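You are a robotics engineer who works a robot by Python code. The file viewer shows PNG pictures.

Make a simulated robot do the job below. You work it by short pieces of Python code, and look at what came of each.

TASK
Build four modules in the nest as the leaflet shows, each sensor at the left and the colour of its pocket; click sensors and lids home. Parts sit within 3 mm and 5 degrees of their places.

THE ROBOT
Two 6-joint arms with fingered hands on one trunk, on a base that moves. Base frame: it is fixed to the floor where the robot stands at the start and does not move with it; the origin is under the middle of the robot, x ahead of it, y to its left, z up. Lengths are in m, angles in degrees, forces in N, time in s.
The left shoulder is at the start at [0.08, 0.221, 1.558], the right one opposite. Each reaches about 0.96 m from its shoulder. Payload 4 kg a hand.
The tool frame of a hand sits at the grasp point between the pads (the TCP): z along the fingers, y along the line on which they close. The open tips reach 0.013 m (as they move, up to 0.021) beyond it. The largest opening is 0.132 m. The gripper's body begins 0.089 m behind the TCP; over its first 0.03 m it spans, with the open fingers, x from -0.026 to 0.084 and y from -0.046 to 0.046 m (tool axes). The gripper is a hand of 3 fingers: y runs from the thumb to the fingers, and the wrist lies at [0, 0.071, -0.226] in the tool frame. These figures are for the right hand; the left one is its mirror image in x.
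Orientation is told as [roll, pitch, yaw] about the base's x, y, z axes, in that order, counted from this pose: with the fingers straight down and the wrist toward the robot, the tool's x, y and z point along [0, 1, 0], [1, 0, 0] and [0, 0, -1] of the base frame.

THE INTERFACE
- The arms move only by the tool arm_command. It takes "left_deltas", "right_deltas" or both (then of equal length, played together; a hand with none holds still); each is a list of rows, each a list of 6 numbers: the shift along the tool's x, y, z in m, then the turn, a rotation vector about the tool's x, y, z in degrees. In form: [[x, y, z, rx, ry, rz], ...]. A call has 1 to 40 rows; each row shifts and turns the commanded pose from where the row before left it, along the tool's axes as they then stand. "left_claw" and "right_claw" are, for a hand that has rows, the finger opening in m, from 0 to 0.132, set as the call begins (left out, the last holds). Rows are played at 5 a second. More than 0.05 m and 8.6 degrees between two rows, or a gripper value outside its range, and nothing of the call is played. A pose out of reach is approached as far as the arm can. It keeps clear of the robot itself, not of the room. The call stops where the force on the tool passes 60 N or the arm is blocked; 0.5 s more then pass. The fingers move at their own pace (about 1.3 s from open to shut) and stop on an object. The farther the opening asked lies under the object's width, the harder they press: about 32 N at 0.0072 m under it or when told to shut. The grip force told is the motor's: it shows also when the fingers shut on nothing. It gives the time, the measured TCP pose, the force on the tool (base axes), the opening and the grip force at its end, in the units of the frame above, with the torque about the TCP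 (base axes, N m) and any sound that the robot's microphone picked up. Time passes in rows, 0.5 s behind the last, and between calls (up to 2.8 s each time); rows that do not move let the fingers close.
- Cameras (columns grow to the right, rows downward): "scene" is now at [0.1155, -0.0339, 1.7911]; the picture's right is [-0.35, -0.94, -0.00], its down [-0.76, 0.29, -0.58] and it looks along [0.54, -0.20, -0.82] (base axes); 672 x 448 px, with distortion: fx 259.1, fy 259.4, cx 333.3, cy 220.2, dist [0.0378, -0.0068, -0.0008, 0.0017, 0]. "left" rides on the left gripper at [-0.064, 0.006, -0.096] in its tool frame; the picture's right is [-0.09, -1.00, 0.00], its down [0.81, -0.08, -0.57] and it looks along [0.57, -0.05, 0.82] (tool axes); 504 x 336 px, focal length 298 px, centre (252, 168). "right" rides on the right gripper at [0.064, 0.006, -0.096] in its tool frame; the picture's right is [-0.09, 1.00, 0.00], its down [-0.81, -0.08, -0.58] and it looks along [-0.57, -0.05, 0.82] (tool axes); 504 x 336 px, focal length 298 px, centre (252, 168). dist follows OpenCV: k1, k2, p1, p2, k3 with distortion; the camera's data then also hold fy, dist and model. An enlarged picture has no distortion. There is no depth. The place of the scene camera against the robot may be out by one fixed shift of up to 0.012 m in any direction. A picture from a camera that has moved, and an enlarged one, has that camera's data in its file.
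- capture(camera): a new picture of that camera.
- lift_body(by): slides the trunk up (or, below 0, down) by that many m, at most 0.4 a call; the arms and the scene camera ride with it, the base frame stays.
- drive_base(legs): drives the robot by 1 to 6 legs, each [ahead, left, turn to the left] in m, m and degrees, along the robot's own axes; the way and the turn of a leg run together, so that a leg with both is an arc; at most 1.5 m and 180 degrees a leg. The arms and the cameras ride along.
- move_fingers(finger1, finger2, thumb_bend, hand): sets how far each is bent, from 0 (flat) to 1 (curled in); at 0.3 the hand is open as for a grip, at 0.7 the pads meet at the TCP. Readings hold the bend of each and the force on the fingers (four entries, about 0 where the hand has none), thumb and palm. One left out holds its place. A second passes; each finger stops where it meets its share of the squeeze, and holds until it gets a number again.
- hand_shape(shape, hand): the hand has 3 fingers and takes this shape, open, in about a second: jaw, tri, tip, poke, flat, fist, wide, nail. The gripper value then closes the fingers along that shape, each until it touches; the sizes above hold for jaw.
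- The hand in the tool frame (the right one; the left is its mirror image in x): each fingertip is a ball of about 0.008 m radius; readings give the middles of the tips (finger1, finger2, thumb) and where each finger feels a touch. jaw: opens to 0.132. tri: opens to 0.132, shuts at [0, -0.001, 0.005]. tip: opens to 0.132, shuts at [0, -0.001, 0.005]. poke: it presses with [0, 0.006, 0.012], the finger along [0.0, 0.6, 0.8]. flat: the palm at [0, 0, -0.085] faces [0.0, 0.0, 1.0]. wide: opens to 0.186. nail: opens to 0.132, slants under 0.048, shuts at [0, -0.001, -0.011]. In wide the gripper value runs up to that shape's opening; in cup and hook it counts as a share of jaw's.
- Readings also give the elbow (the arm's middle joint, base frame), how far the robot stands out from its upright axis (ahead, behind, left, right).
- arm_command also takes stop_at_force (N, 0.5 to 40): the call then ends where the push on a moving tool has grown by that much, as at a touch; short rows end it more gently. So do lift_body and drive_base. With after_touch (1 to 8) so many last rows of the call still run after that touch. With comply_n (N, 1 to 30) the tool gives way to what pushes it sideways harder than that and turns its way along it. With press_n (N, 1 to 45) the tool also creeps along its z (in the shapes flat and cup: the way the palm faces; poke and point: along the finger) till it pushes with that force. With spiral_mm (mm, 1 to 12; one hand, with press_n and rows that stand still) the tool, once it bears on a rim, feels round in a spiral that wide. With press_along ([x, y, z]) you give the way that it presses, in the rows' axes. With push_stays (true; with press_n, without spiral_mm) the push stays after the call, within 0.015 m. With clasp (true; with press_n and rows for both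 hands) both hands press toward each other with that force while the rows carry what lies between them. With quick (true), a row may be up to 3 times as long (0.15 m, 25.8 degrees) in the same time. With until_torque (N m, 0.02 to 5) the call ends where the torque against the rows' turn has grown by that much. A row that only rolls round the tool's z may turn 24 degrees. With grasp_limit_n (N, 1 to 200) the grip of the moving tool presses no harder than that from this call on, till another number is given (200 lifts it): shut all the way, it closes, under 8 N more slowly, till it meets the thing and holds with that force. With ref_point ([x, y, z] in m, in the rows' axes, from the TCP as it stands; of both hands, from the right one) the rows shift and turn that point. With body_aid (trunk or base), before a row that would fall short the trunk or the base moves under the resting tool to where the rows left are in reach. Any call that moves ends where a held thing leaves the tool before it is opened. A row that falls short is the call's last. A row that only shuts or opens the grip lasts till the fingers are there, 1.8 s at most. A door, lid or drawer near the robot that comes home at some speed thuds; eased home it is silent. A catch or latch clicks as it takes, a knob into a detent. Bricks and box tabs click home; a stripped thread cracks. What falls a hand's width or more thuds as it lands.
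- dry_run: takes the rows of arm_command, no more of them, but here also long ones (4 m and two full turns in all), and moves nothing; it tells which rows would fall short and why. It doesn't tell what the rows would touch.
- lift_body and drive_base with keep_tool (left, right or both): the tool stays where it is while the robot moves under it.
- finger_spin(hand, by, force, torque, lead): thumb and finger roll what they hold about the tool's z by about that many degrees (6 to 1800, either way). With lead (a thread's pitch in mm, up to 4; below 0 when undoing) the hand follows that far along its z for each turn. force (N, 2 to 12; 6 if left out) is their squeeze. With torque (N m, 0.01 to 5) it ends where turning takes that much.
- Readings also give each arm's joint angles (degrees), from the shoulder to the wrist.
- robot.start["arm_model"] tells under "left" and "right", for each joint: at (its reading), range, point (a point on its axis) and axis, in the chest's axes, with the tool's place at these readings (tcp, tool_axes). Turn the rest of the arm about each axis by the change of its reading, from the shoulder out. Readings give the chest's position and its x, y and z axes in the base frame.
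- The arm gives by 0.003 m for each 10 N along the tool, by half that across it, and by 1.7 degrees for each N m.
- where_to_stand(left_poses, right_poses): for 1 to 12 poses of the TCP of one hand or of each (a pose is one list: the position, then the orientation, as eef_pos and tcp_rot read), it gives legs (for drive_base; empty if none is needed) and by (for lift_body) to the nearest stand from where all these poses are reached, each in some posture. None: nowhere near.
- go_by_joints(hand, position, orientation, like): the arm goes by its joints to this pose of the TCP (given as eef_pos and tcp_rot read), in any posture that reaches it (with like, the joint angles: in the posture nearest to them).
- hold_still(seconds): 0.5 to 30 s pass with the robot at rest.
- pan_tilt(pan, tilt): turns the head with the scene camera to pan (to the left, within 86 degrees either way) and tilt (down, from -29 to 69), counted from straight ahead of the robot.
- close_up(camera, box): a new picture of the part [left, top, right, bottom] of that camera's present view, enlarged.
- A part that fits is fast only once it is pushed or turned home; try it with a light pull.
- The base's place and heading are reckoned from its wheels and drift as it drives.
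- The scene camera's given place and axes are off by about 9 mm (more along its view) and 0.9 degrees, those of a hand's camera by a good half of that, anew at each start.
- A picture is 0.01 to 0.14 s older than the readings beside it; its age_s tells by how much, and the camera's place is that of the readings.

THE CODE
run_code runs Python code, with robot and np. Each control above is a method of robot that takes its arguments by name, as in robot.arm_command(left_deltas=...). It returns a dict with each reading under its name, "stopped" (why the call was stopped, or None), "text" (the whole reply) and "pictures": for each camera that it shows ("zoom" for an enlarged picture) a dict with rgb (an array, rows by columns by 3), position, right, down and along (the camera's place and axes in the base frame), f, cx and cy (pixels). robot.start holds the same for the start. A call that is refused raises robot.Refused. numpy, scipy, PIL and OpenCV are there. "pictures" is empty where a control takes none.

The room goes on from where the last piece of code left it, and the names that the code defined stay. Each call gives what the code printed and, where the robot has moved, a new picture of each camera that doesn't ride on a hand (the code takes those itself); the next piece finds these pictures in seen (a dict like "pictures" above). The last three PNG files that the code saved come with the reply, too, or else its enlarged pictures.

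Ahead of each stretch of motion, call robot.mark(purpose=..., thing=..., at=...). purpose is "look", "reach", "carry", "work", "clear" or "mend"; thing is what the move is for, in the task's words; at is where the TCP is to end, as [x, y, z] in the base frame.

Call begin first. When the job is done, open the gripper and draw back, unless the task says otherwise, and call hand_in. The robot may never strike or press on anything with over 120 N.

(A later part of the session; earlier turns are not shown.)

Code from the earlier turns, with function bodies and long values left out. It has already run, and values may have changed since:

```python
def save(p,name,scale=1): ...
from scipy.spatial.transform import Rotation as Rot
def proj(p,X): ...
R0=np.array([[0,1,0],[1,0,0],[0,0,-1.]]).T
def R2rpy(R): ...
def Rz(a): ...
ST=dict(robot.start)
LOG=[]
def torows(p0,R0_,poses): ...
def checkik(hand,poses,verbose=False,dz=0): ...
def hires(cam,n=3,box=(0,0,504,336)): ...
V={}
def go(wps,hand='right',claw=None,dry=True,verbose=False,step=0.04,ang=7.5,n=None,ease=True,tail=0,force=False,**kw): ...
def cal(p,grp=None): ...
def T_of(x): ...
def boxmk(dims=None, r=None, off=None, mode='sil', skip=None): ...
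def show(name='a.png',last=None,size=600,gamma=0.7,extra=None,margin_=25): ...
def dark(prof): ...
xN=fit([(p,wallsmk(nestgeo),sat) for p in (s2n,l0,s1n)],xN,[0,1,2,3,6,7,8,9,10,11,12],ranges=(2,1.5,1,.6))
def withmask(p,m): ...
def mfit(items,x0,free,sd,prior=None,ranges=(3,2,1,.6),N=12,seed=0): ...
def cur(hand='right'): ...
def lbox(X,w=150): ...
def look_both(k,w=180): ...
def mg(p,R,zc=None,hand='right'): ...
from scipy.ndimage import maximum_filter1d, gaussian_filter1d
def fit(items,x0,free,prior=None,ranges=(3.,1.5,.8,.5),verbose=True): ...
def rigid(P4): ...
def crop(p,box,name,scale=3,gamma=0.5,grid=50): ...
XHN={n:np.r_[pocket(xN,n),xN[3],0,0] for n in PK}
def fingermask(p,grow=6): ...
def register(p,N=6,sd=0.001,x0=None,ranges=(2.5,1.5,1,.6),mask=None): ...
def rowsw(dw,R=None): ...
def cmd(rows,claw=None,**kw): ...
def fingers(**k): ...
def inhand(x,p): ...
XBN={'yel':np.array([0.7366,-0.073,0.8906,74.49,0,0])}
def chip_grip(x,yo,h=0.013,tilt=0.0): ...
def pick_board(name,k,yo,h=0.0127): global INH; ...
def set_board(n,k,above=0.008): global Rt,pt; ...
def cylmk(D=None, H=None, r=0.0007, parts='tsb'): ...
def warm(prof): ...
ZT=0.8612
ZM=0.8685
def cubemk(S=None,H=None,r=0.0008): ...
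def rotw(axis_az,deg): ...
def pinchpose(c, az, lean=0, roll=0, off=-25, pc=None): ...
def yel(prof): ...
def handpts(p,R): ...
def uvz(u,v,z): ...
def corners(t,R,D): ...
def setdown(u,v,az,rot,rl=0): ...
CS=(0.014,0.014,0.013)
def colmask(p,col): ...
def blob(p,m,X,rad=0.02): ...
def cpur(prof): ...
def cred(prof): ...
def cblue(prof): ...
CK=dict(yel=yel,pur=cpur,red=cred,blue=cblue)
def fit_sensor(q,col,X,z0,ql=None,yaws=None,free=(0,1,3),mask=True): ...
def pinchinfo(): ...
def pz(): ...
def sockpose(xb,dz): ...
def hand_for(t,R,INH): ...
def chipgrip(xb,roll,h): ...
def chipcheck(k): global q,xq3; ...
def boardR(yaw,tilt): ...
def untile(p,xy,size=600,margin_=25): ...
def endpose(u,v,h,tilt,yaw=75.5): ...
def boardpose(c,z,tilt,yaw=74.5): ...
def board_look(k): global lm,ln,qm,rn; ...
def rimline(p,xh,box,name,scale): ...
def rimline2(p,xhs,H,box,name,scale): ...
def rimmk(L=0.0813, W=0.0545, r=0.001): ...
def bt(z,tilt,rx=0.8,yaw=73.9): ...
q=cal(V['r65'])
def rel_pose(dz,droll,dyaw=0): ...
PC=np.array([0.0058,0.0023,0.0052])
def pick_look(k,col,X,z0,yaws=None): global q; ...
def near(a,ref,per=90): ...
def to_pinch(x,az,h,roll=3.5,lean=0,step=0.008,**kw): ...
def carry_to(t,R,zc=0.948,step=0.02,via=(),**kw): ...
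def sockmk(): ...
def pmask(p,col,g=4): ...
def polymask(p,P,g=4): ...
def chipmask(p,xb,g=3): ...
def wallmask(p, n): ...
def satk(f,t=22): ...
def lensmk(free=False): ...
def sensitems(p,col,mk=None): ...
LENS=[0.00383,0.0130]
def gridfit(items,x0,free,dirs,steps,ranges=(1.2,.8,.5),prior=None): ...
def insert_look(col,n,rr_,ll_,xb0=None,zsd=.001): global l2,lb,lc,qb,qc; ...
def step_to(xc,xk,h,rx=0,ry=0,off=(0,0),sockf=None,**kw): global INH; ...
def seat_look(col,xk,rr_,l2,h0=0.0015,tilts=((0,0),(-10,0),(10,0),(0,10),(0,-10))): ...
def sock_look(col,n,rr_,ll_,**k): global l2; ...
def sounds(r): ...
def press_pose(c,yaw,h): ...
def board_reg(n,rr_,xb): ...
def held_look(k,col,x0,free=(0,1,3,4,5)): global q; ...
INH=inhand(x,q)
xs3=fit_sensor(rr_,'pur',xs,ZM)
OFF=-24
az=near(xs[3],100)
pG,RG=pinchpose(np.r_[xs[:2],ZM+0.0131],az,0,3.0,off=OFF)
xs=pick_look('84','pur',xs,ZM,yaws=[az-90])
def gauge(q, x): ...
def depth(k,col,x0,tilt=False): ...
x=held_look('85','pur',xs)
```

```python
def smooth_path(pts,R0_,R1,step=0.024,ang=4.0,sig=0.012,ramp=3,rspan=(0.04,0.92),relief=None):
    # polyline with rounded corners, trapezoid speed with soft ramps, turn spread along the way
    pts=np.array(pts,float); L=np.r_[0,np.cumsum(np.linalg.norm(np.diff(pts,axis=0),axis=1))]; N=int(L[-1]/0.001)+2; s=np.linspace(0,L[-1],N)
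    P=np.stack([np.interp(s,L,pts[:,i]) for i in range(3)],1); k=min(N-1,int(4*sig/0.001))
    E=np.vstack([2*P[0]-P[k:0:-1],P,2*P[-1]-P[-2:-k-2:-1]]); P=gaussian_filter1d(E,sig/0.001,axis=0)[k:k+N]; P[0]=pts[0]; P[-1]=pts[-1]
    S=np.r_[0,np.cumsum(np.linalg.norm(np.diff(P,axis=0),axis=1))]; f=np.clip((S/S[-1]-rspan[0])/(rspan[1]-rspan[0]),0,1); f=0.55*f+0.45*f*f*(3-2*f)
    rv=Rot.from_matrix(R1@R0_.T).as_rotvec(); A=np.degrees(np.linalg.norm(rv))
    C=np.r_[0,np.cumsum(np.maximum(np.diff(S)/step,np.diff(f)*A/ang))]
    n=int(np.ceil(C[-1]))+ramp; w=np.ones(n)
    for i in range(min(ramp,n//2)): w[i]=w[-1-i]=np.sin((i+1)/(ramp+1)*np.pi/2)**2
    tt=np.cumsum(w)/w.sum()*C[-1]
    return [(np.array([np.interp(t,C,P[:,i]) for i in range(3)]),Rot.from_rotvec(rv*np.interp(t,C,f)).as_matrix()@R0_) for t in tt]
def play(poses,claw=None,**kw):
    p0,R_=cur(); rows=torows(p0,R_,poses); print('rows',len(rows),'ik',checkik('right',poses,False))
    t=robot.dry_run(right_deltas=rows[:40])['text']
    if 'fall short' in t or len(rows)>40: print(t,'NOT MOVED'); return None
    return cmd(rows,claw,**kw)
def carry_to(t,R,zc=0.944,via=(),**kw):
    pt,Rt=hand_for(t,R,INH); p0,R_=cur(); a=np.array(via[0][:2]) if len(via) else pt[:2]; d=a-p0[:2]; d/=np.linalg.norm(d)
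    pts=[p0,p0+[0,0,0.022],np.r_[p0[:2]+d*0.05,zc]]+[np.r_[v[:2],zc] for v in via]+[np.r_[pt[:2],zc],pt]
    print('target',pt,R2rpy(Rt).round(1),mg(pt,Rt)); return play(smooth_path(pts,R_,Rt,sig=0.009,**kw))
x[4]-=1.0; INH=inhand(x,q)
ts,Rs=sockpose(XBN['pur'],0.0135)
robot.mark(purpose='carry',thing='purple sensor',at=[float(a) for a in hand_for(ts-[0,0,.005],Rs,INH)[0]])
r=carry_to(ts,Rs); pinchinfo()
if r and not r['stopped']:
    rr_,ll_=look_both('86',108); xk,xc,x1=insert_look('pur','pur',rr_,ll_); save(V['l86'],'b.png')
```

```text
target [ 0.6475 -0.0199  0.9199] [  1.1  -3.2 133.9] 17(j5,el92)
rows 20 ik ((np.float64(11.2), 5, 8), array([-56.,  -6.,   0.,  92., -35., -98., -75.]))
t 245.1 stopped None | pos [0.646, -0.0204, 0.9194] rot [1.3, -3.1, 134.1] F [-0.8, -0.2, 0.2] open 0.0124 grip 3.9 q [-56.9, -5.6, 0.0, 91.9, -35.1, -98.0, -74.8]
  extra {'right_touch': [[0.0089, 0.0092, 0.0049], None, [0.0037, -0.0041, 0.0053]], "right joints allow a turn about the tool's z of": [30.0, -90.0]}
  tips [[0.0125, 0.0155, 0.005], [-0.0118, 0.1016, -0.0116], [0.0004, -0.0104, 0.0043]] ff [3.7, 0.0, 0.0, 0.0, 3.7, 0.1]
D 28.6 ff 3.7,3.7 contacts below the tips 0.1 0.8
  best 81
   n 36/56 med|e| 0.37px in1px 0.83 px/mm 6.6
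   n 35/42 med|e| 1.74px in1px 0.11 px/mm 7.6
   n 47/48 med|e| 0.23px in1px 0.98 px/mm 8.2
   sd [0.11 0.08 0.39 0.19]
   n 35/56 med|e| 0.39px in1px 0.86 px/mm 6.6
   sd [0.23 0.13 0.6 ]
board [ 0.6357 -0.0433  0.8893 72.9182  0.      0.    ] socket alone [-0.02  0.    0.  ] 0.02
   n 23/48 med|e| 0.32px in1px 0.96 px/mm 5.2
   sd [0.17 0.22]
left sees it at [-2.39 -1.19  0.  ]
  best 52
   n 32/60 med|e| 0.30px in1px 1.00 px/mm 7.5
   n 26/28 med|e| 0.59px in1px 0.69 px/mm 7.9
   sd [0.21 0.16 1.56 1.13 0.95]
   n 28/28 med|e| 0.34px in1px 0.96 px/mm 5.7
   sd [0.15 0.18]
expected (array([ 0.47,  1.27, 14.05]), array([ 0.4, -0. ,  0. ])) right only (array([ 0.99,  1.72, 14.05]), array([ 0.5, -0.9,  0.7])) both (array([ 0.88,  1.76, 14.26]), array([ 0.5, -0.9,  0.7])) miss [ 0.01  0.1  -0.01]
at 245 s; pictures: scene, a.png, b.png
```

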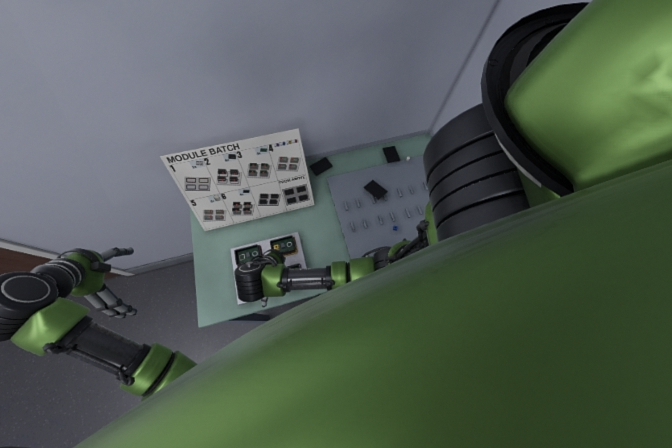

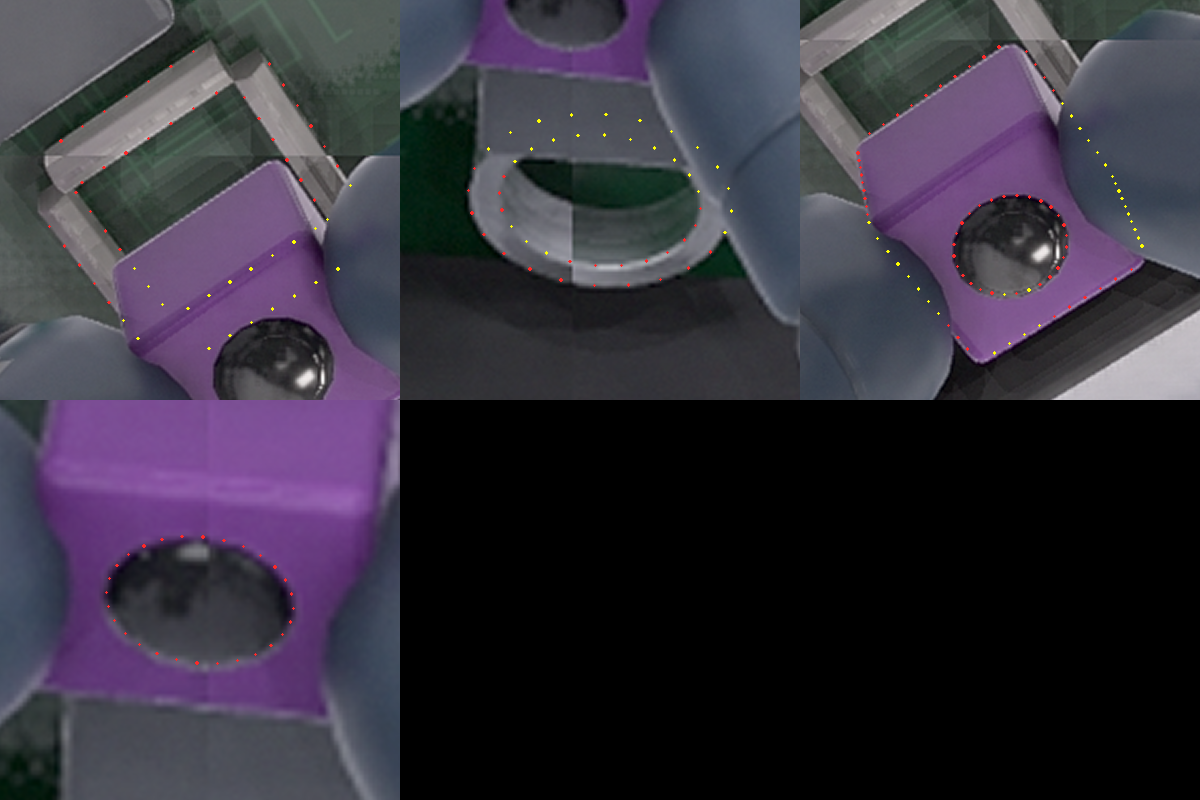

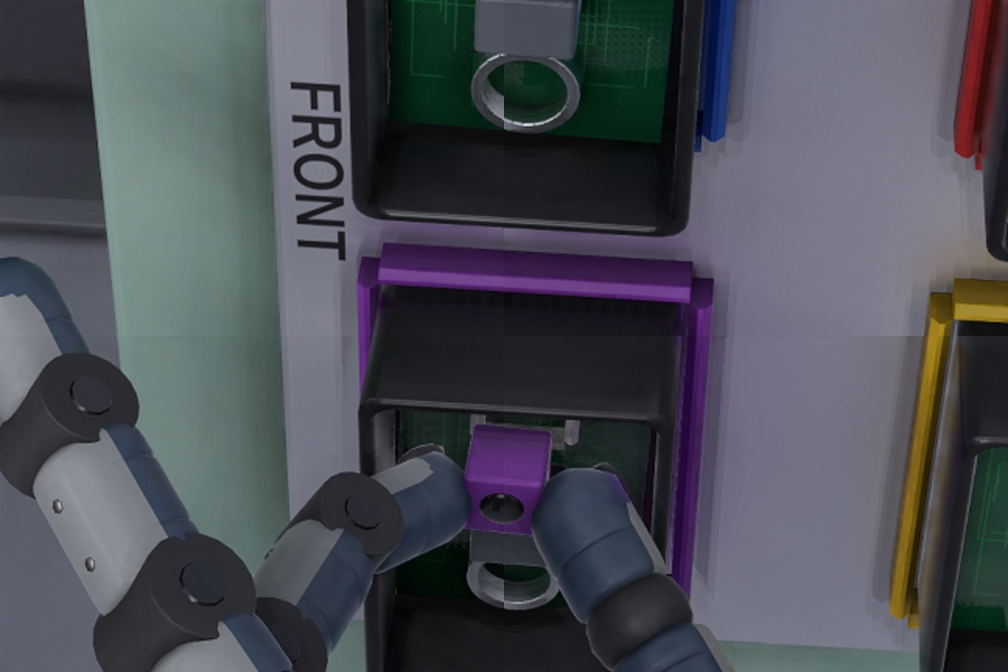

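```python
r=step_to(xc,xk,0.0112,rx=0.7,ry=1.0,off=(-0.0003,-0.0008),grasp_limit_n=2.5)
rr_,ll_=look_both('87',108); xk,xc,x1=insert_look('pur','pur',rr_,ll_)
def rims(n,xk):
    # the housing's mouth against the socket, from the right picture
    x0=np.r_[XHN[n][:2],xk[2]+0.0199,74.58,0,0]; m=withmask(rr_,fingermask(rr_,5))
    xr=mfit([(m,rimmk(),dark)],x0,[0,1,3],{0:.001,1:.001},prior={3:(74.58,.7)},N=6,ranges=(2,1,.6)); ts,Rs=sockpose(xk,0); print('socket in housing',np.round((ts-xr[:3])@Rz(xr[3])*1000,1)); return xr
xr=rims('pur',xk); show('b.png',size=700)
```

```text
t 245.8 stopped None | pos [0.6496, -0.0214, 0.9166] rot [2.1, -4.0, 133.5] F [-0.2, 0.2, 0.2] open 0.0133 grip 2.6 q [-55.5, -5.2, 0.0, 91.1, -34.1, -97.7, -75.6]
  extra {'right_touch': [[0.0094, 0.0077, 0.0057], None, [0.0021, -0.0094, 0.0043]], "right joints allow a turn about the tool's z of": [30.0, -90.0]}
  tips [[0.012, 0.0142, 0.0065], [-0.0118, 0.1016, -0.0116], [-0.0001, -0.0121, 0.0042]] ff [1.8, 0.0, 0.0, 0.0, 2.5, 0.1]
  best 76
   n 28/56 med|e| 0.64px in1px 0.89 px/mm 6.8
   n 29/42 med|e| 1.92px in1px 0.03 px/mm 7.7
   n 48/48 med|e| 0.21px in1px 0.96 px/mm 8.3
   sd [0.11 0.09 0.4  0.22]
   n 27/56 med|e| 0.43px in1px 0.89 px/mm 6.8
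   sd [0.23 0.13 0.62]
board [ 0.6365 -0.0446  0.8889 72.7993  0.      0.    ] socket alone [-0.05  0.01  0.  ] -0.0
   n 26/48 med|e| 0.44px in1px 0.88 px/mm 5.2
   sd [0.16 0.22]
left sees it at [-2.24 -1.45  0.  ]
  best 46
   n 38/60 med|e| 0.93px in1px 0.53 px/mm 7.6
   n 28/28 med|e| 0.64px in1px 0.82 px/mm 7.9
   sd [0.27 0.2  1.91 1.33 1.09]
   n 28/28 med|e| 0.18px in1px 0.96 px/mm 5.7
   sd [0.14 0.18]
expected (array([ 0.34,  0.27, 11.17]), array([-0.1,  0.4,  1. ])) right only (array([-0.5 , -1.3 , 11.17]), array([-1.5,  0.1,  1.2])) both (array([-0.54, -1.29, 11.24]), array([-1.5,  0.1,  1.2])) miss [ 0.    0.01 -0.  ]
  best 60
   n 70/108 med|e| 0.47px in1px 0.81 px/mm 8.4
   sd [0.09 0.12 0.27]
socket in housing [ 22.9   0.2 -19.9]
at 246 s; pictures: scene, a.png, b.png
```

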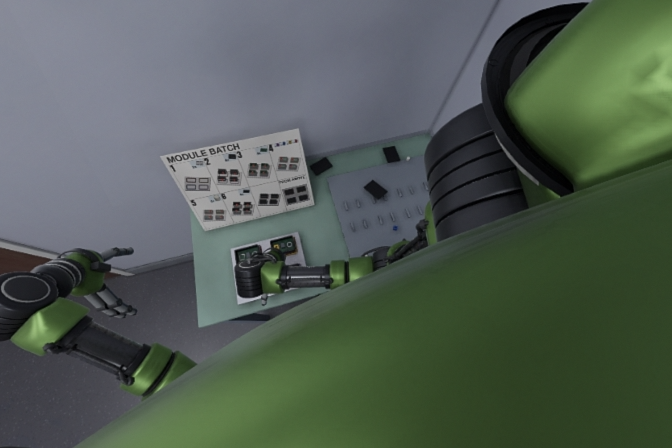

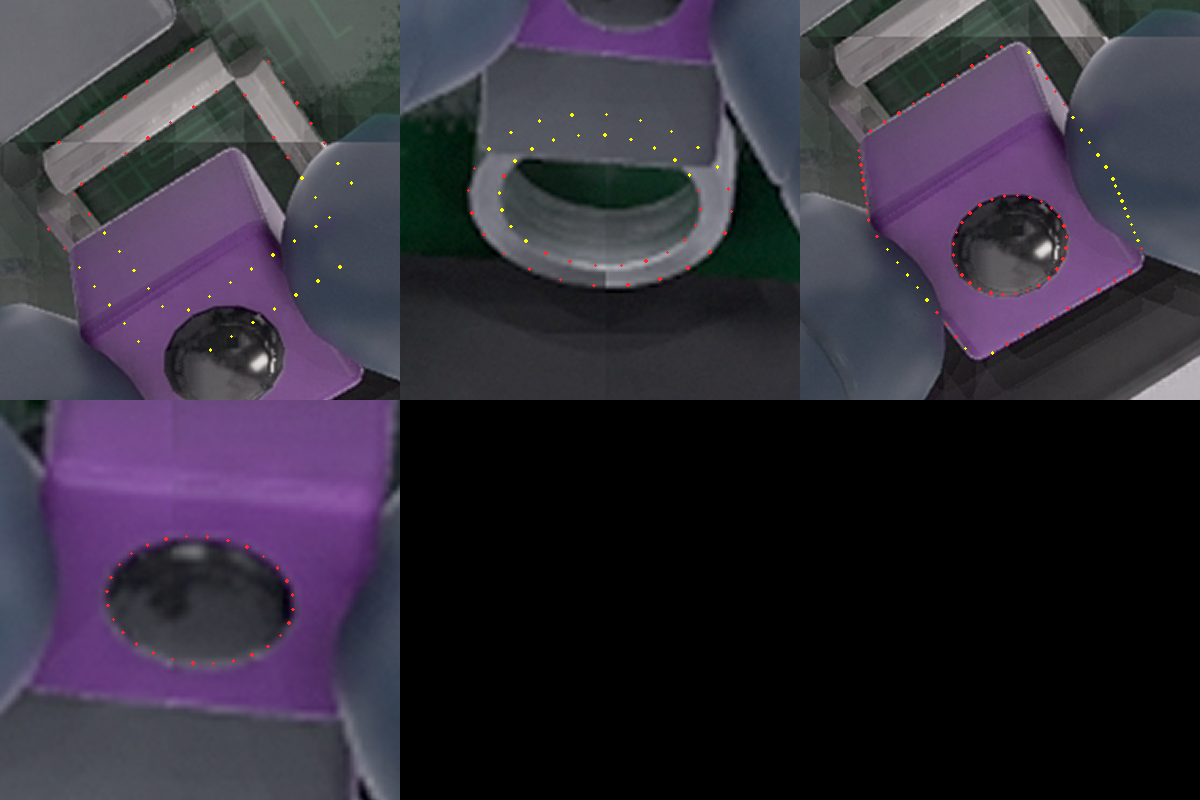

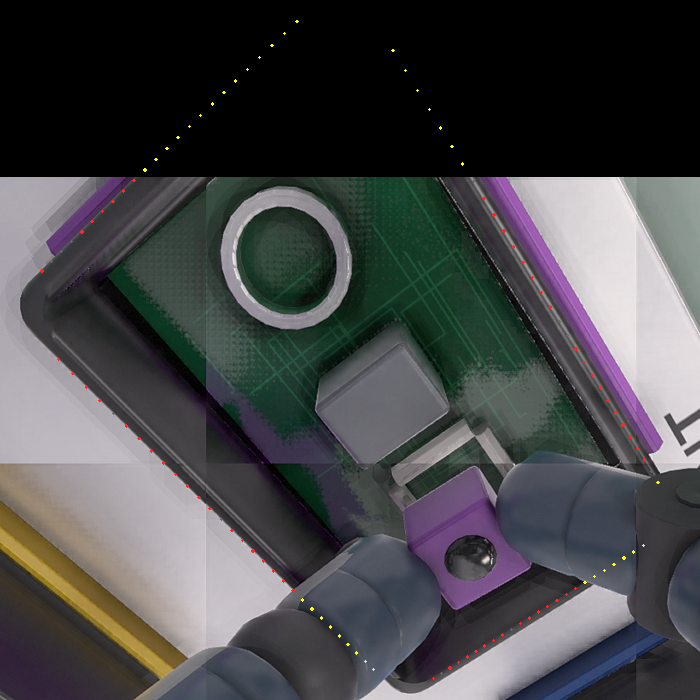

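```python
r=step_to(xc,xk,0.0094,rx=0.0,ry=1.2,off=(-0.0003,0.0004))
rr_,ll_=look_both('88',108); xk,xc,x1=insert_look('pur','pur',rr_,ll_)
```

```text
t 246.5 stopped None | pos [0.6486, -0.0213, 0.9151] rot [2.2, -4.1, 134.9] F [0.1, -0.4, -0.2] open 0.0131 grip 2.1 q [-55.9, -5.2, 0.0, 90.8, -34.2, -96.9, -76.4]
  extra {'right_touch': [[0.0088, 0.008, 0.0049], None, [0.0034, -0.0046, 0.0053]], "right joints allow a turn about the tool's z of": [30.0, -80.0]}
  tips [[0.012, 0.0142, 0.0065], [-0.0118, 0.1016, -0.0116], [-0.0001, -0.0121, 0.0042]] ff [2.2, 0.0, 0.1, 0.0, 2.2, 0.0]
  best 81
   n 29/56 med|e| 0.29px in1px 0.79 px/mm 6.9
   n 35/42 med|e| 1.64px in1px 0.17 px/mm 7.9
   n 48/48 med|e| 0.30px in1px 0.94 px/mm 8.5
   sd [0.1  0.09 0.39 0.21]
   n 30/56 med|e| 0.40px in1px 0.93 px/mm 6.9
   sd [0.23 0.13 0.61]
board [ 0.6373 -0.0439  0.8885 72.948   0.      0.    ] socket alone [-0.09 -0.01  0.  ] 0.0
   n 30/48 med|e| 0.22px in1px 0.97 px/mm 5.2
   sd [0.13 0.2 ]
left sees it at [-3.48 -0.71  0.  ]
  best 49
   n 33/60 med|e| 0.37px in1px 0.82 px/mm 7.6
   n 28/28 med|e| 0.63px in1px 0.64 px/mm 7.9
   sd [0.19 0.17 1.59 1.02 0.98]
   n 28/28 med|e| 0.30px in1px 0.96 px/mm 5.6
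   sd [0.15 0.18]
expected (array([-0.12,  0.04,  9.1 ]), array([-0.1,  0.2,  1.3])) right only (array([-0.02,  0.5 ,  9.1 ]), array([-0.7,  0.5,  1.5])) both (array([-0.06,  0.52,  9.19]), array([-0.7,  0.5,  1.5])) miss [ 0.02  0.12 -0.01]
at 247 s; pictures: scene, a.png
```

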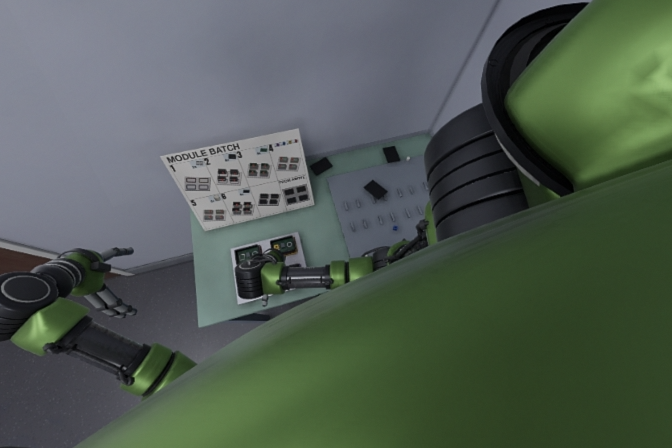

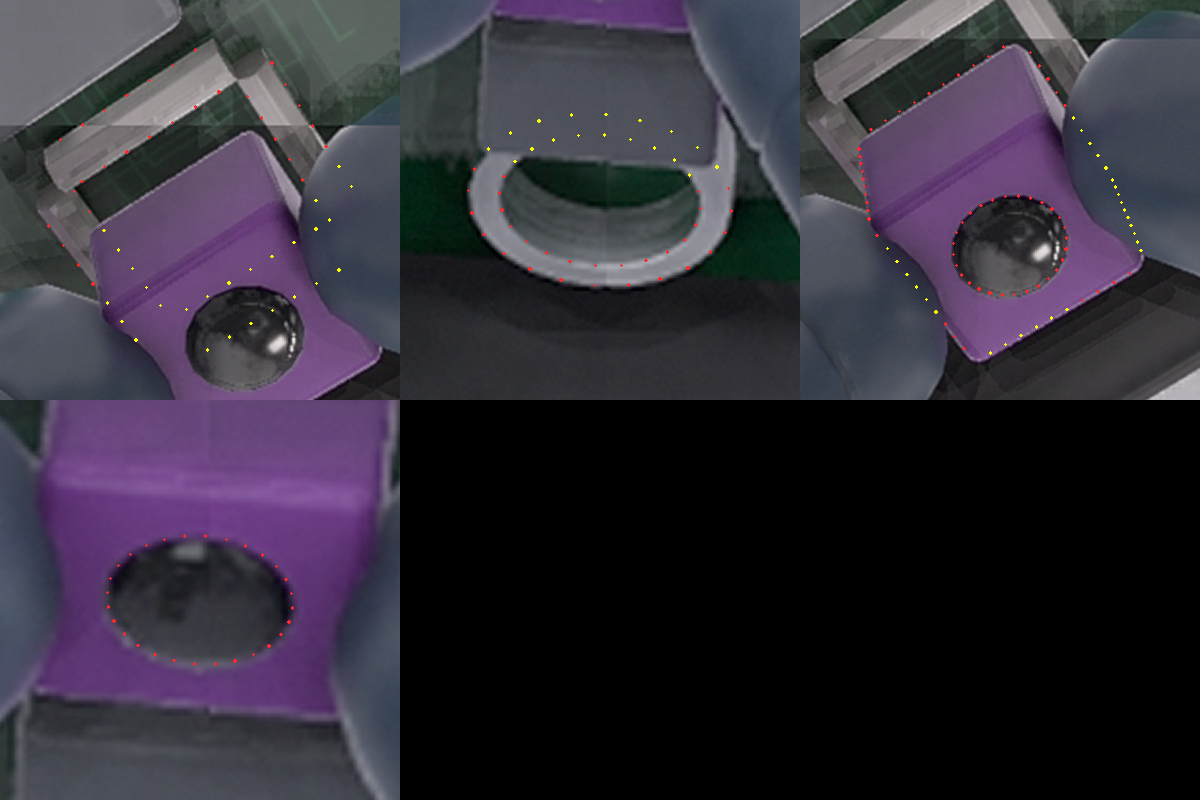

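```python
r=fingers(finger1=0.643,thumb_bend=0.668); print(sounds(r))
rr_,ll_=look_both('89',108); xk,xq=sock_look('pur','pur',rr_,ll_,h0=0.001,tilts=((0,0),(-10,0),(10,0),(0,10),(0,-10))); crop(V['r89'],(600,200,1000,540),'b.png',scale=2.2,gamma=0.7,grid=50)
```

```text
t 247.5 stopped None | pos [0.6483, -0.0212, 0.9147] rot [2.3, -4.1, 135.0] F [-1.3, -0.7, 0.0] open 0.0155 grip 0.5 q [-55.9, -5.2, 0.0, 90.7, -34.2, -96.8, -76.4]
  extra {'left_mean force': [0.16, -0.13, -0.05], 'right_mean force': [-0.25, 0.15, 0.22], 'right_touch': [[0.012, 0.0205, 0.0078], None, [-0.0026, -0.0184, 0.0042]]}
  tips [[0.0127, 0.0157, 0.0058], [-0.0118, 0.1016, -0.0116], [-0.0001, -0.0121, 0.0042]] bend [0.65, 0.03, 0.68] ff [0.6, 0.0, 0.1, 0.0, 1.0, 0.0]
[]
  best 76
   n 34/56 med|e| 0.56px in1px 0.62 px/mm 6.9
   n 31/42 med|e| 1.67px in1px 0.10 px/mm 7.9
   n 48/48 med|e| 0.31px in1px 0.96 px/mm 8.5
   sd [0.1  0.09 0.39 0.2 ]
   n 29/48 med|e| 0.27px in1px 0.97 px/mm 5.2
   sd [0.14 0.2 ]
board [ 0.6373 -0.044   0.8886 72.87    0.      0.    ] left sees it at [-3.29 -0.69  0.  ]
   n 23/60 med|e| 0.60px in1px 0.96 px/mm 7.2
   n 10/28 med|e| 1.03px in1px 0.50 px/mm 7.6
   n 1/28 med|e| 0.33px in1px 1.00 px/mm 5.6
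   n 21/60 med|e| 0.63px in1px 0.71 px/mm 5.5
   sd [0.15 0.28 0.34 0.85 0.91 1.63]
in socket [0.82 0.2  2.6 ] [-3.4 -4.  -3.1]
tips [[  0.3  16.6  21.8]
 [ -1.3 -14.   20.8]]
bottom corners [[-6.6, -6.4, 2.7], [-5.7, 7.6, 1.7], [7.4, -7.2, 3.5], [8.2, 6.7, 2.5]]
at 248 s; pictures: scene, a.png, b.png
```

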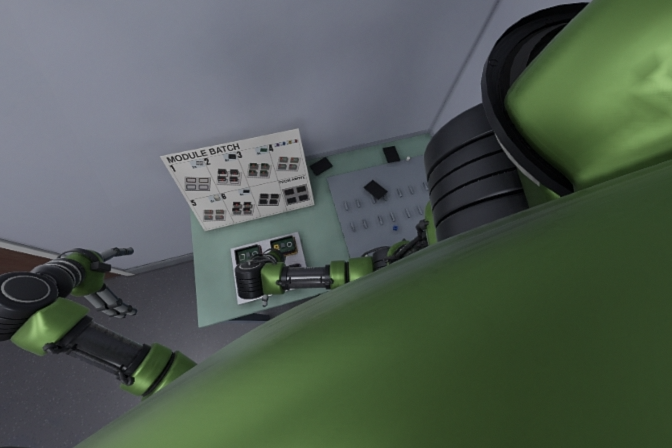

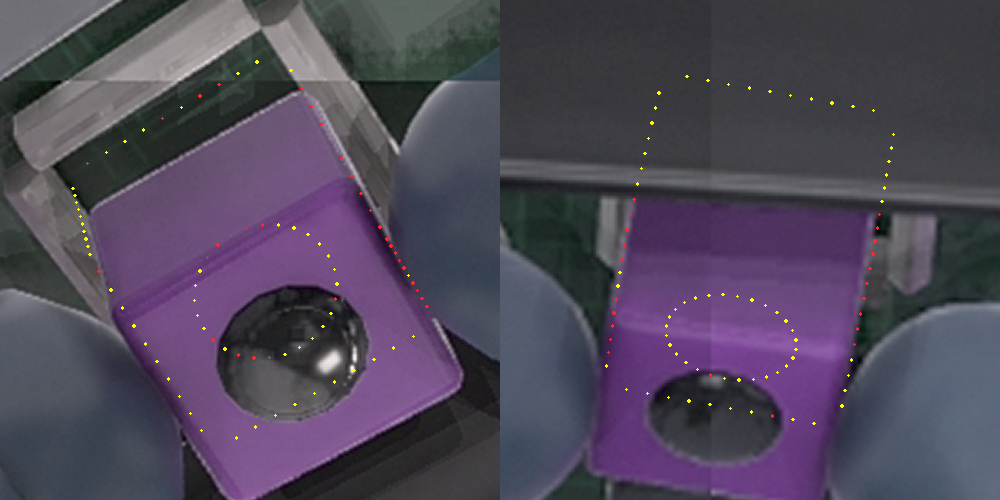

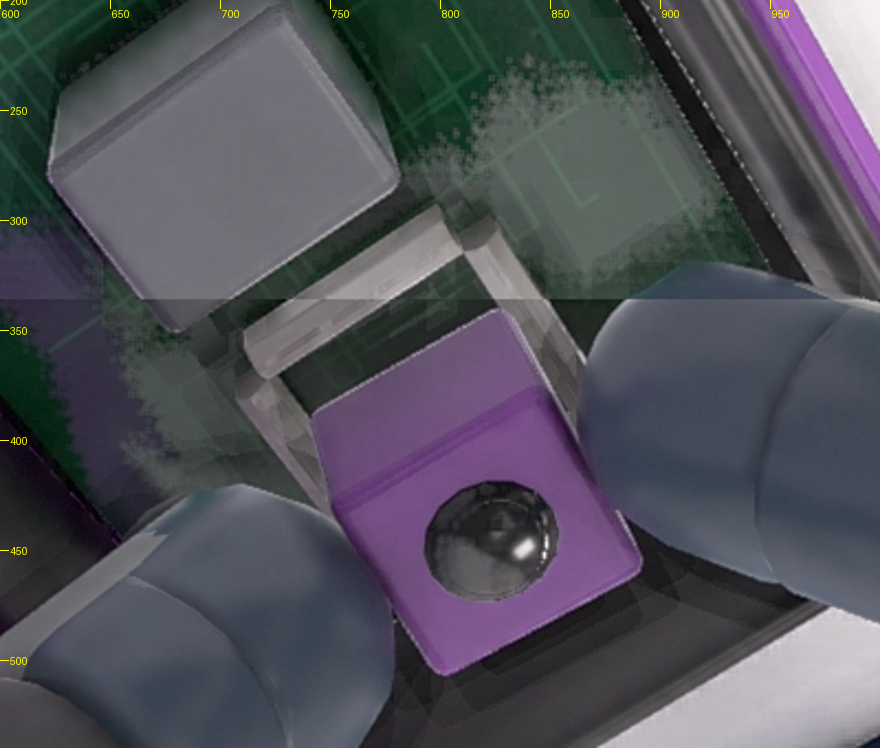

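```python
xk,xc,x1=insert_look('pur','pur',rr_,ll_)
```

```text
best 76
   n 34/56 med|e| 0.56px in1px 0.62 px/mm 6.9
   n 31/42 med|e| 1.67px in1px 0.10 px/mm 7.9
   n 48/48 med|e| 0.31px in1px 0.96 px/mm 8.5
   sd [0.1  0.09 0.39 0.2 ]
   n 33/56 med|e| 0.48px in1px 0.85 px/mm 6.9
   sd [0.23 0.13 0.61]
board [ 0.6373 -0.044   0.8886 72.87    0.      0.    ] socket alone [-0.1 -0.   0. ] 0.02
   n 29/48 med|e| 0.27px in1px 0.97 px/mm 5.2
   sd [0.14 0.2 ]
left sees it at [-3.29 -0.69  0.  ]
  best 58
   n 58/60 med|e| 0.68px in1px 0.64 px/mm 7.6
   n 28/28 med|e| 0.67px in1px 0.82 px/mm 7.9
   sd [0.14 0.21 0.8  0.69 1.22]
   n 28/28 med|e| 0.29px in1px 1.00 px/mm 5.6
   sd [0.14 0.18]
expected (array([-0.  ,  0.44,  8.73]), array([-0. ,  0.2,  1.4])) right only (array([0.52, 0.73, 8.73]), array([-5.2, -3.2,  1.6])) both (array([0.41, 0.77, 8.92]), array([-5.2, -3.2,  1.6])) miss [ 0.    0.04 -0.  ]
at 248 s; pictures: a.png
```

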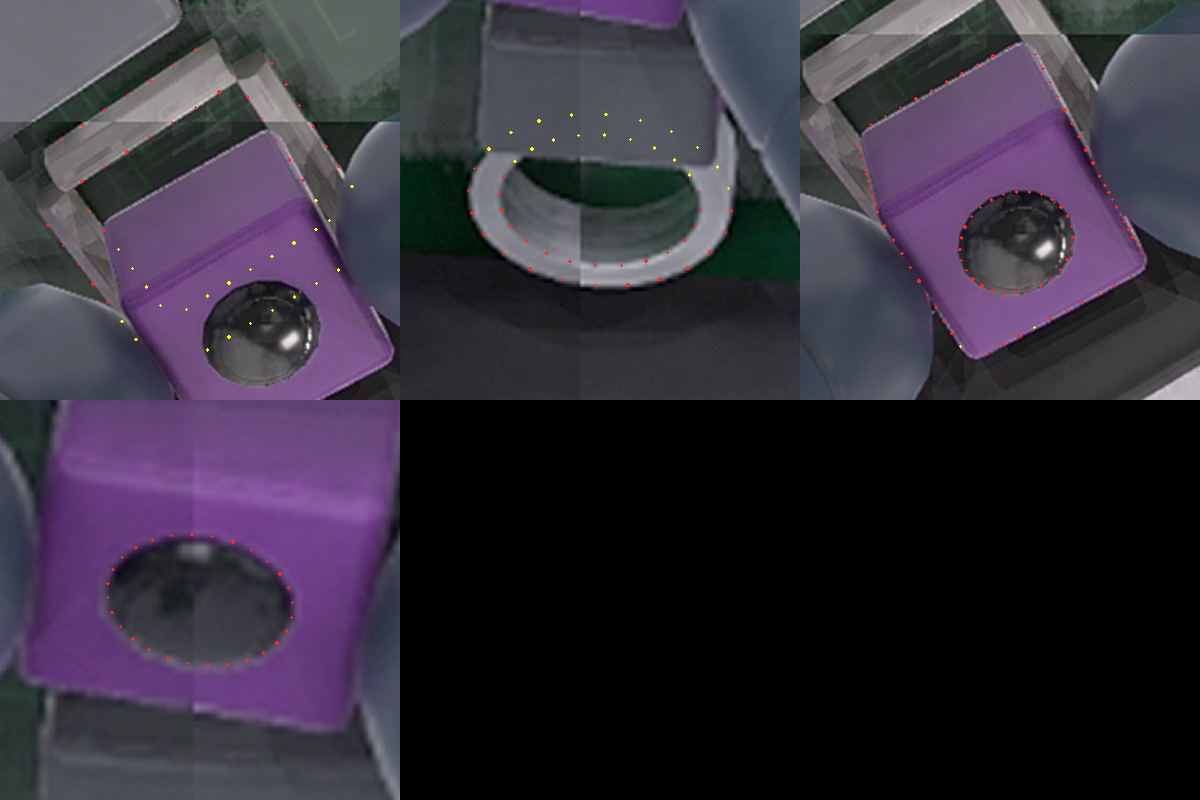

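```python
p0,R_=cur(); Rs=Rz(xk[3]); c=xc[:3]; D_=Rz(4.5)
p1=c+D_@(p0-c)+Rs@[-0.0006,-0.0004,0]; R1=D_@R_
r=cmd(torows(p0,R_,[(p1,R1),(p1,R1),(p1+[0,0,0.001],R1),(p1+[0,0,0.0022],R1)])); print(sounds(r))
rr_,ll_=look_both('90',108); xk,xq=sock_look('pur','pur',rr_,ll_,h0=0.001,tilts=((0,0),(-10,0),(10,0),(0,10),(0,-10))); crop(V['r90'],(600,200,1000,540),'b.png',scale=2.2,gamma=0.7,grid=50)
```

```text
t 248.8 stopped None | pos [0.6482, -0.0219, 0.9165] rot [2.4, -4.2, 139.3] F [0.2, 0.9, 0.4] open 0.018 grip 1.2 q [-56.1, -5.8, 0.0, 91.7, -34.8, -94.9, -80.2]
  extra {'right_touch': [[0.0159, 0.0228, 0.0103], None, [-0.0046, -0.0218, 0.0069]], "right joints allow a turn about the tool's z of": [40.0, -80.0]}
  tips [[0.0127, 0.0157, 0.0058], [-0.0118, 0.1016, -0.0116], [0.0002, -0.0144, 0.0049]] ff [1.2, 0.0, 0.0, 0.0, 1.7, 0.0]
[]
  best 69
   n 31/56 med|e| 0.54px in1px 0.77 px/mm 6.7
   n 23/42 med|e| 1.89px in1px 0.30 px/mm 7.7
   n 46/48 med|e| 0.32px in1px 0.96 px/mm 8.4
   sd [0.1  0.09 0.43 0.19]
   n 32/48 med|e| 0.50px in1px 0.84 px/mm 5.2
   sd [0.14 0.22]
board [ 0.6371 -0.0444  0.8898 72.9037  0.      0.    ] left sees it at [-2.21 -1.1   0.  ]
   n 52/60 med|e| 0.67px in1px 0.67 px/mm 7.1
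   n 28/28 med|e| 0.26px in1px 0.79 px/mm 7.4
   n 27/28 med|e| 0.67px in1px 0.74 px/mm 5.6
   n 30/60 med|e| 1.04px in1px 0.43 px/mm 5.5
   sd [0.14 0.21 0.11 0.69 0.68 1.16]
in socket [ 0.03 -0.67  1.78] [-1.3 -2.9 -1. ]
tips [[ -1.5  16.8  24.1]
 [ -1.9 -15.8  22.2]]
bottom corners [[-7.1, -7.5, 2.0], [-6.8, 6.5, 1.3], [6.9, -7.8, 2.3], [7.2, 6.2, 1.6]]
at 249 s; pictures: scene, a.png, b.png
```

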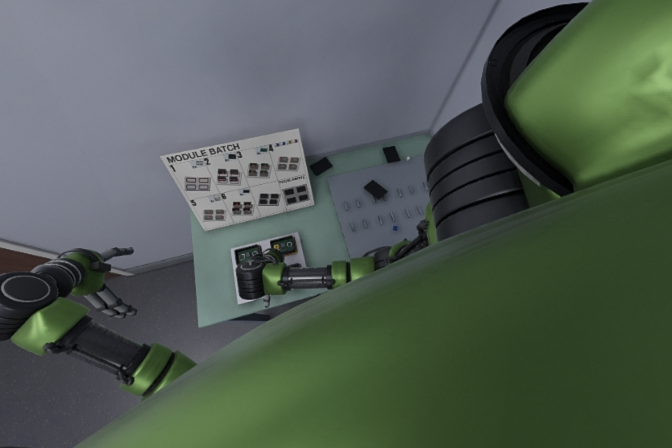

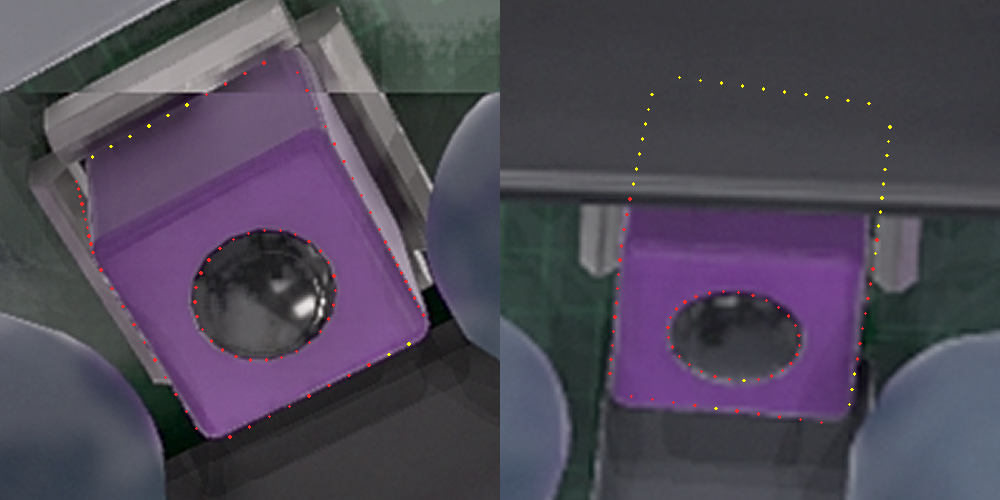

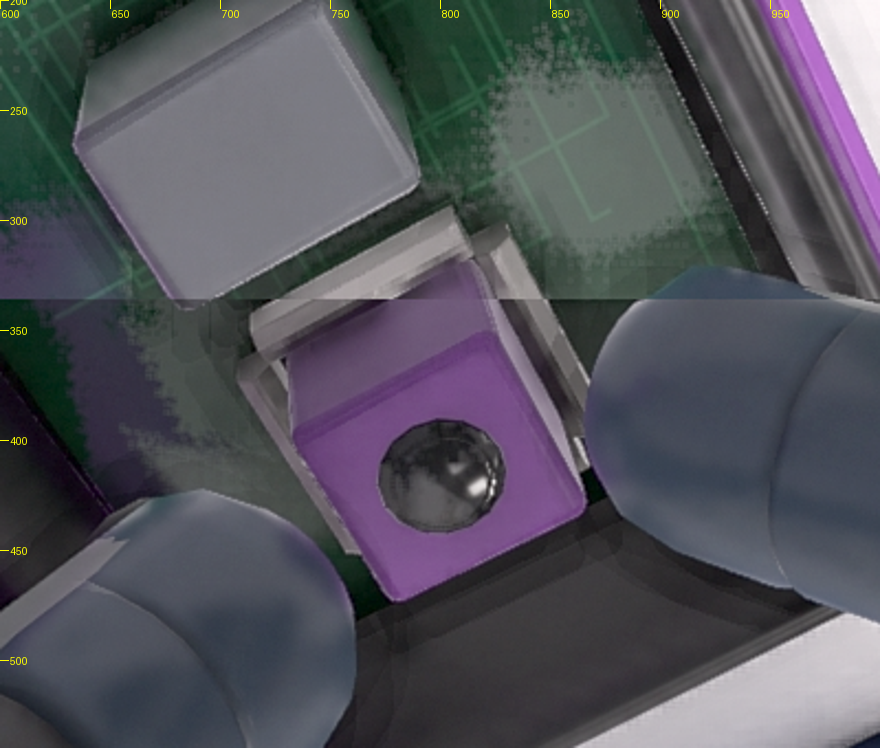

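```python
def press_sensor(xk,rise=0.006,thing=''):
    ts,Rs=sockpose(xk,0)
    robot.mark(purpose='work',thing=thing,at=[float(a) for a in ts+[0,0,0.027]])
    if rise: cmd(rowsw([[0,0,rise]]),grasp_limit_n=30)
    fingers(finger1=0.722,thumb_bend=0.725)
    p0,R_=cur(); yaw=R2rpy(R_)[2]
    def pp(h): R=rotw(yaw-90,2.5)@Rz(yaw)@R0; return ts+[0,0,h]-R@np.array([0.006,0.0,0.0045]),R
    r=cmd(torows(p0,R_,[pp(h) for h in (0.0275,0.025,0.023,0.021,0.019,0.017,0.015)]),stop_at_force=14); print(sounds(r))
    p_,R_=cur(); print(np.round((p_+np.array(ST['right_fingertips'])@R_.T-ts)@Rs*1000,1)[[0,2]],[np.round((p_+R_@np.array(t)-ts)@Rs*1000,1) for t in LOG[-1].get('right_touch',[]) if t]); return r
r=press_sensor(xk,thing='purple sensor: press home')
rr_,ll_=look_both('91',108); crop(V['r91'],(600,200,1000,540),'b.png',scale=2.2,gamma=0.7,grid=50)
```

```text
t 249.8 stopped None | pos [0.6473, -0.0226, 0.9221] rot [2.3, -4.1, 139.4] F [-0.8, -0.4, 0.3] open 0.018 grip 3.8 q [-56.0, -6.0, 0.0, 92.9, -34.9, -95.7, -80.8]
  extra {'right_touch': [[0.0162, 0.0211, 0.0103], None, [-0.0049, -0.0225, 0.0091]], "right joints allow a turn about the tool's z of": [30.0, -80.0]}
  tips [[0.0121, 0.016, 0.0052], [-0.0118, 0.1016, -0.0116], [-0.0003, -0.0151, 0.0042]] ff [3.9, 0.0, 0.1, 0.1, 4.0, 0.0]
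t 250.6 stopped None | pos [0.6474, -0.0223, 0.9223] rot [2.3, -4.1, 139.4] F [0.6, 0.4, -0.4] open 0.0001 grip 0.1 q [-56.0, -6.0, 0.0, 93.0, -34.9, -95.7, -80.8]
  extra {'left_mean force': [0.51, 0.09, -0.08], 'right_mean force': [0.12, -0.07, -0.11]}
  tips [[0.0121, 0.0049, 0.0037], [-0.0118, 0.1016, -0.0116], [0.0005, -0.0031, 0.0031]] bend [0.72, 0.03, 0.71] ff [0.0, 0.0, 0.0, 0.0, 0.0, 0.0]
t 252.8 stopped stopped in row 7 (right hand): the force on the tool changed by as much as was asked; the commanded pose now lies on the row's line, as far along as the tool got | pos [0.6489, -0.0194, 0.9135] rot [0.0, -2.3, 139.5] F [0.1, -0.3, 2.5] open 0.0001 grip 2.7 q [-57.8, -6.7, 0.0, 92.0, -36.6, -93.8, -77.1]
  extra {'right_touch': [None, None, [0.0037, -0.0013, 0.0089]], "right joints allow a turn about the tool's z of": [40.0, -80.0], 'heard': 'snap', 'stopped in row 7 (right hand)': "the force on the tool changed by as much as was asked; the commanded pose now lies on the row's line, as far along as the tool got"}
  tips [[0.0121, 0.0049, 0.0037], [-0.0118, 0.1016, -0.0116], [-0.0003, -0.0027, 0.0022]] ff [0.1, 0.1, 0.0, 0.0, 5.4, 0.0]
['heard: snap']
[[-4.1  6.5 20.7]
 [ 4.3 -5.5 21.9]] [array([ 1.3, -2.3, 15.2])]
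at 253 s; pictures: scene, b.png
```

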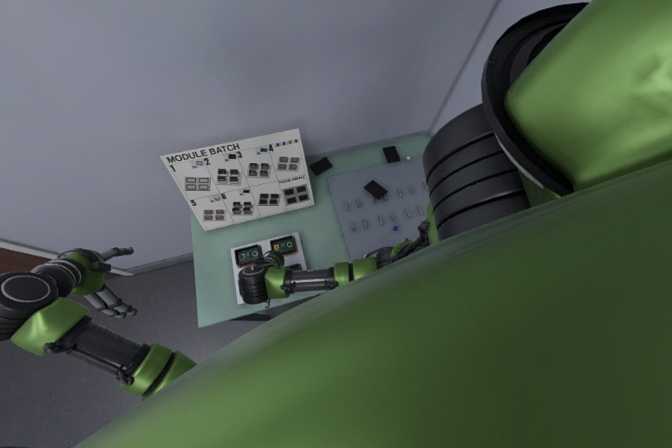

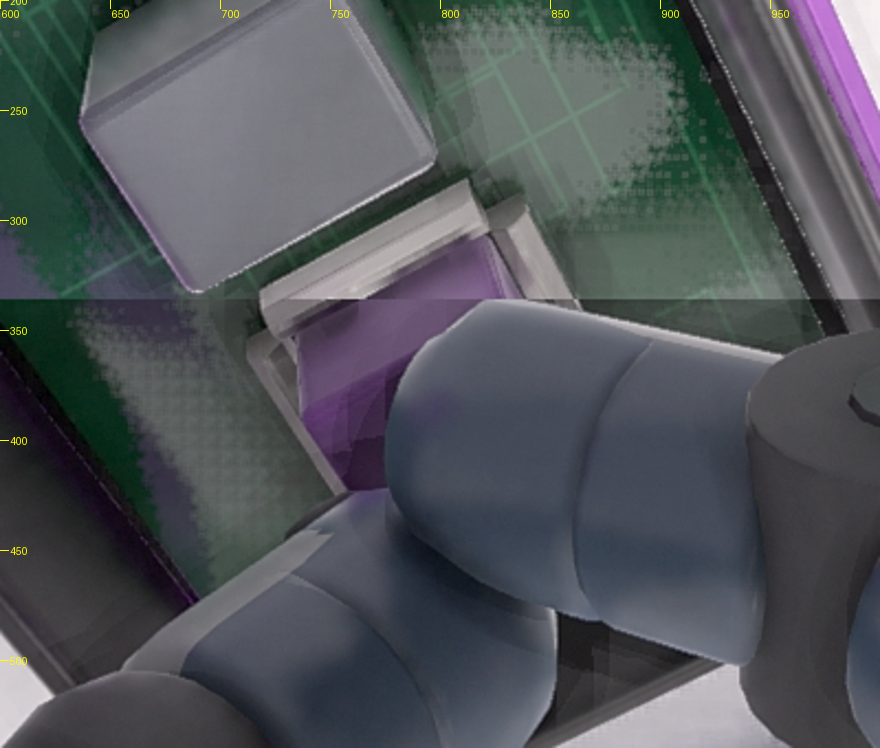

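```python
robot.mark(purpose='clear',thing='purple sensor',at=[0.647,-0.022,0.94])
r=cmd(rowsw([[0,0,0.008],[0,-0.001,0.012],[0,-0.003,0.008]]))
r=fingers(finger1=0.635,thumb_bend=0.645)
rr_,ll_=look_both('92',108); xk,xq=sock_look('pur','pur',rr_,ll_,h0=0.0007,tilts=((0,0),)); XBN['pur']=board_reg('pur',rr_,xk)
V['l92w']=hires('left',3,lbox(xN[:3]+[0,0,0.015],186)); lw,xl=register(cal(V['l92w']),N=3)
rimline2(lw,[np.r_[XHN[n][:2],0.8762,74.58,0,0] for n in XHN],0.0325,(0,0,1512,1008),'b.png',0.95)
```

```text
t 253.9 stopped None | pos [0.6472, -0.0236, 0.9417] rot [-0.1, -2.6, 139.6] F [0.6, -0.1, -0.1] open 0.0001 grip 0.1 q [-57.5, -8.0, 0.0, 97.9, -36.9, -97.3, -80.1]
  extra {"right joints allow a turn about the tool's z of": [30.0, -80.0]}
  tips [[0.0121, 0.0049, 0.0037], [-0.0118, 0.1016, -0.0116], [-0.0003, -0.0027, 0.0022]] ff [0.0, 0.0, 0.0, 0.0, 0.0, 0.0]
t 254.8 stopped None | pos [0.6475, -0.0231, 0.9417] rot [-0.1, -2.6, 139.6] F [0.2, 0.7, 0.7] open 0.0241 grip 0.1 q [-57.5, -7.9, 0.0, 97.9, -36.9, -97.3, -80.1]
  extra {'left_mean force': [0.2, -0.01, -0.11], 'right_mean force': [0.2, 0.49, 0.06]}
  tips [[0.0118, 0.0182, 0.0057], [-0.0118, 0.1016, -0.0116], [-0.0002, -0.0184, 0.004]] bend [0.63, 0.03, 0.64] ff [0.1, 0.0, 0.0, 0.1, 0.0, 0.1]
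  best 76
   n 35/56 med|e| 0.96px in1px 0.51 px/mm 5.8
   n 35/42 med|e| 1.48px in1px 0.11 px/mm 6.5
   n 43/48 med|e| 0.17px in1px 0.98 px/mm 7.0
   sd [0.11 0.1  0.49 0.2 ]
   n 27/48 med|e| 0.35px in1px 0.96 px/mm 5.2
   sd [0.15 0.21]
board [ 0.6367 -0.0431  0.8888 72.9614  0.      0.    ] left sees it at [-3.08 -0.73  0.  ]
   n 58/60 med|e| 0.67px in1px 0.71 px/mm 6.0
   n 28/28 med|e| 0.41px in1px 0.71 px/mm 6.2
   n 28/28 med|e| 0.37px in1px 1.00 px/mm 5.6
   n 28/60 med|e| 1.05px in1px 0.46 px/mm 5.5
   sd [0.13 0.16 0.11 0.72 0.67 0.98]
in socket [-0.33 -0.51  0.57] [-0.7 -2.8  1.4]
tips [[ -2.4  16.9  49.5]
 [ -6.  -21.5  49.6]]
bottom corners [[-7.4, -7.4, 1.1], [-7.3, 6.6, 0.4], [6.6, -7.6, 0.7], [6.7, 6.4, 0.1]]
  best 119
   n 119/201 med|e| 0.20px in1px 0.99 px/mm 4.7
   sd [0.08 0.09 0.15 0.06 0.16 0.14]
  nest seen at [0.04 0.21 0.53] [-0.08  0.1  -0.07]
board in pocket [ 1.21  0.29 12.06] -1.54
tile mismatch 0 1 763.3 -221.6 2420.0
tile mismatch 1 1 260.1 -221.6 2420.0
tile mismatch 2 1 -243.1 -221.6 2420.0
  best 150
   n 153/251 med|e| 0.17px in1px 0.97 px/mm 4.9
   sd [0.11 0.44 0.47 0.06 0.11 0.12]
  nest seen at [1.48 2.33 0.33] [ 0.06  0.07 -0.01]
at 255 s; pictures: scene, a.png, b.png
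```

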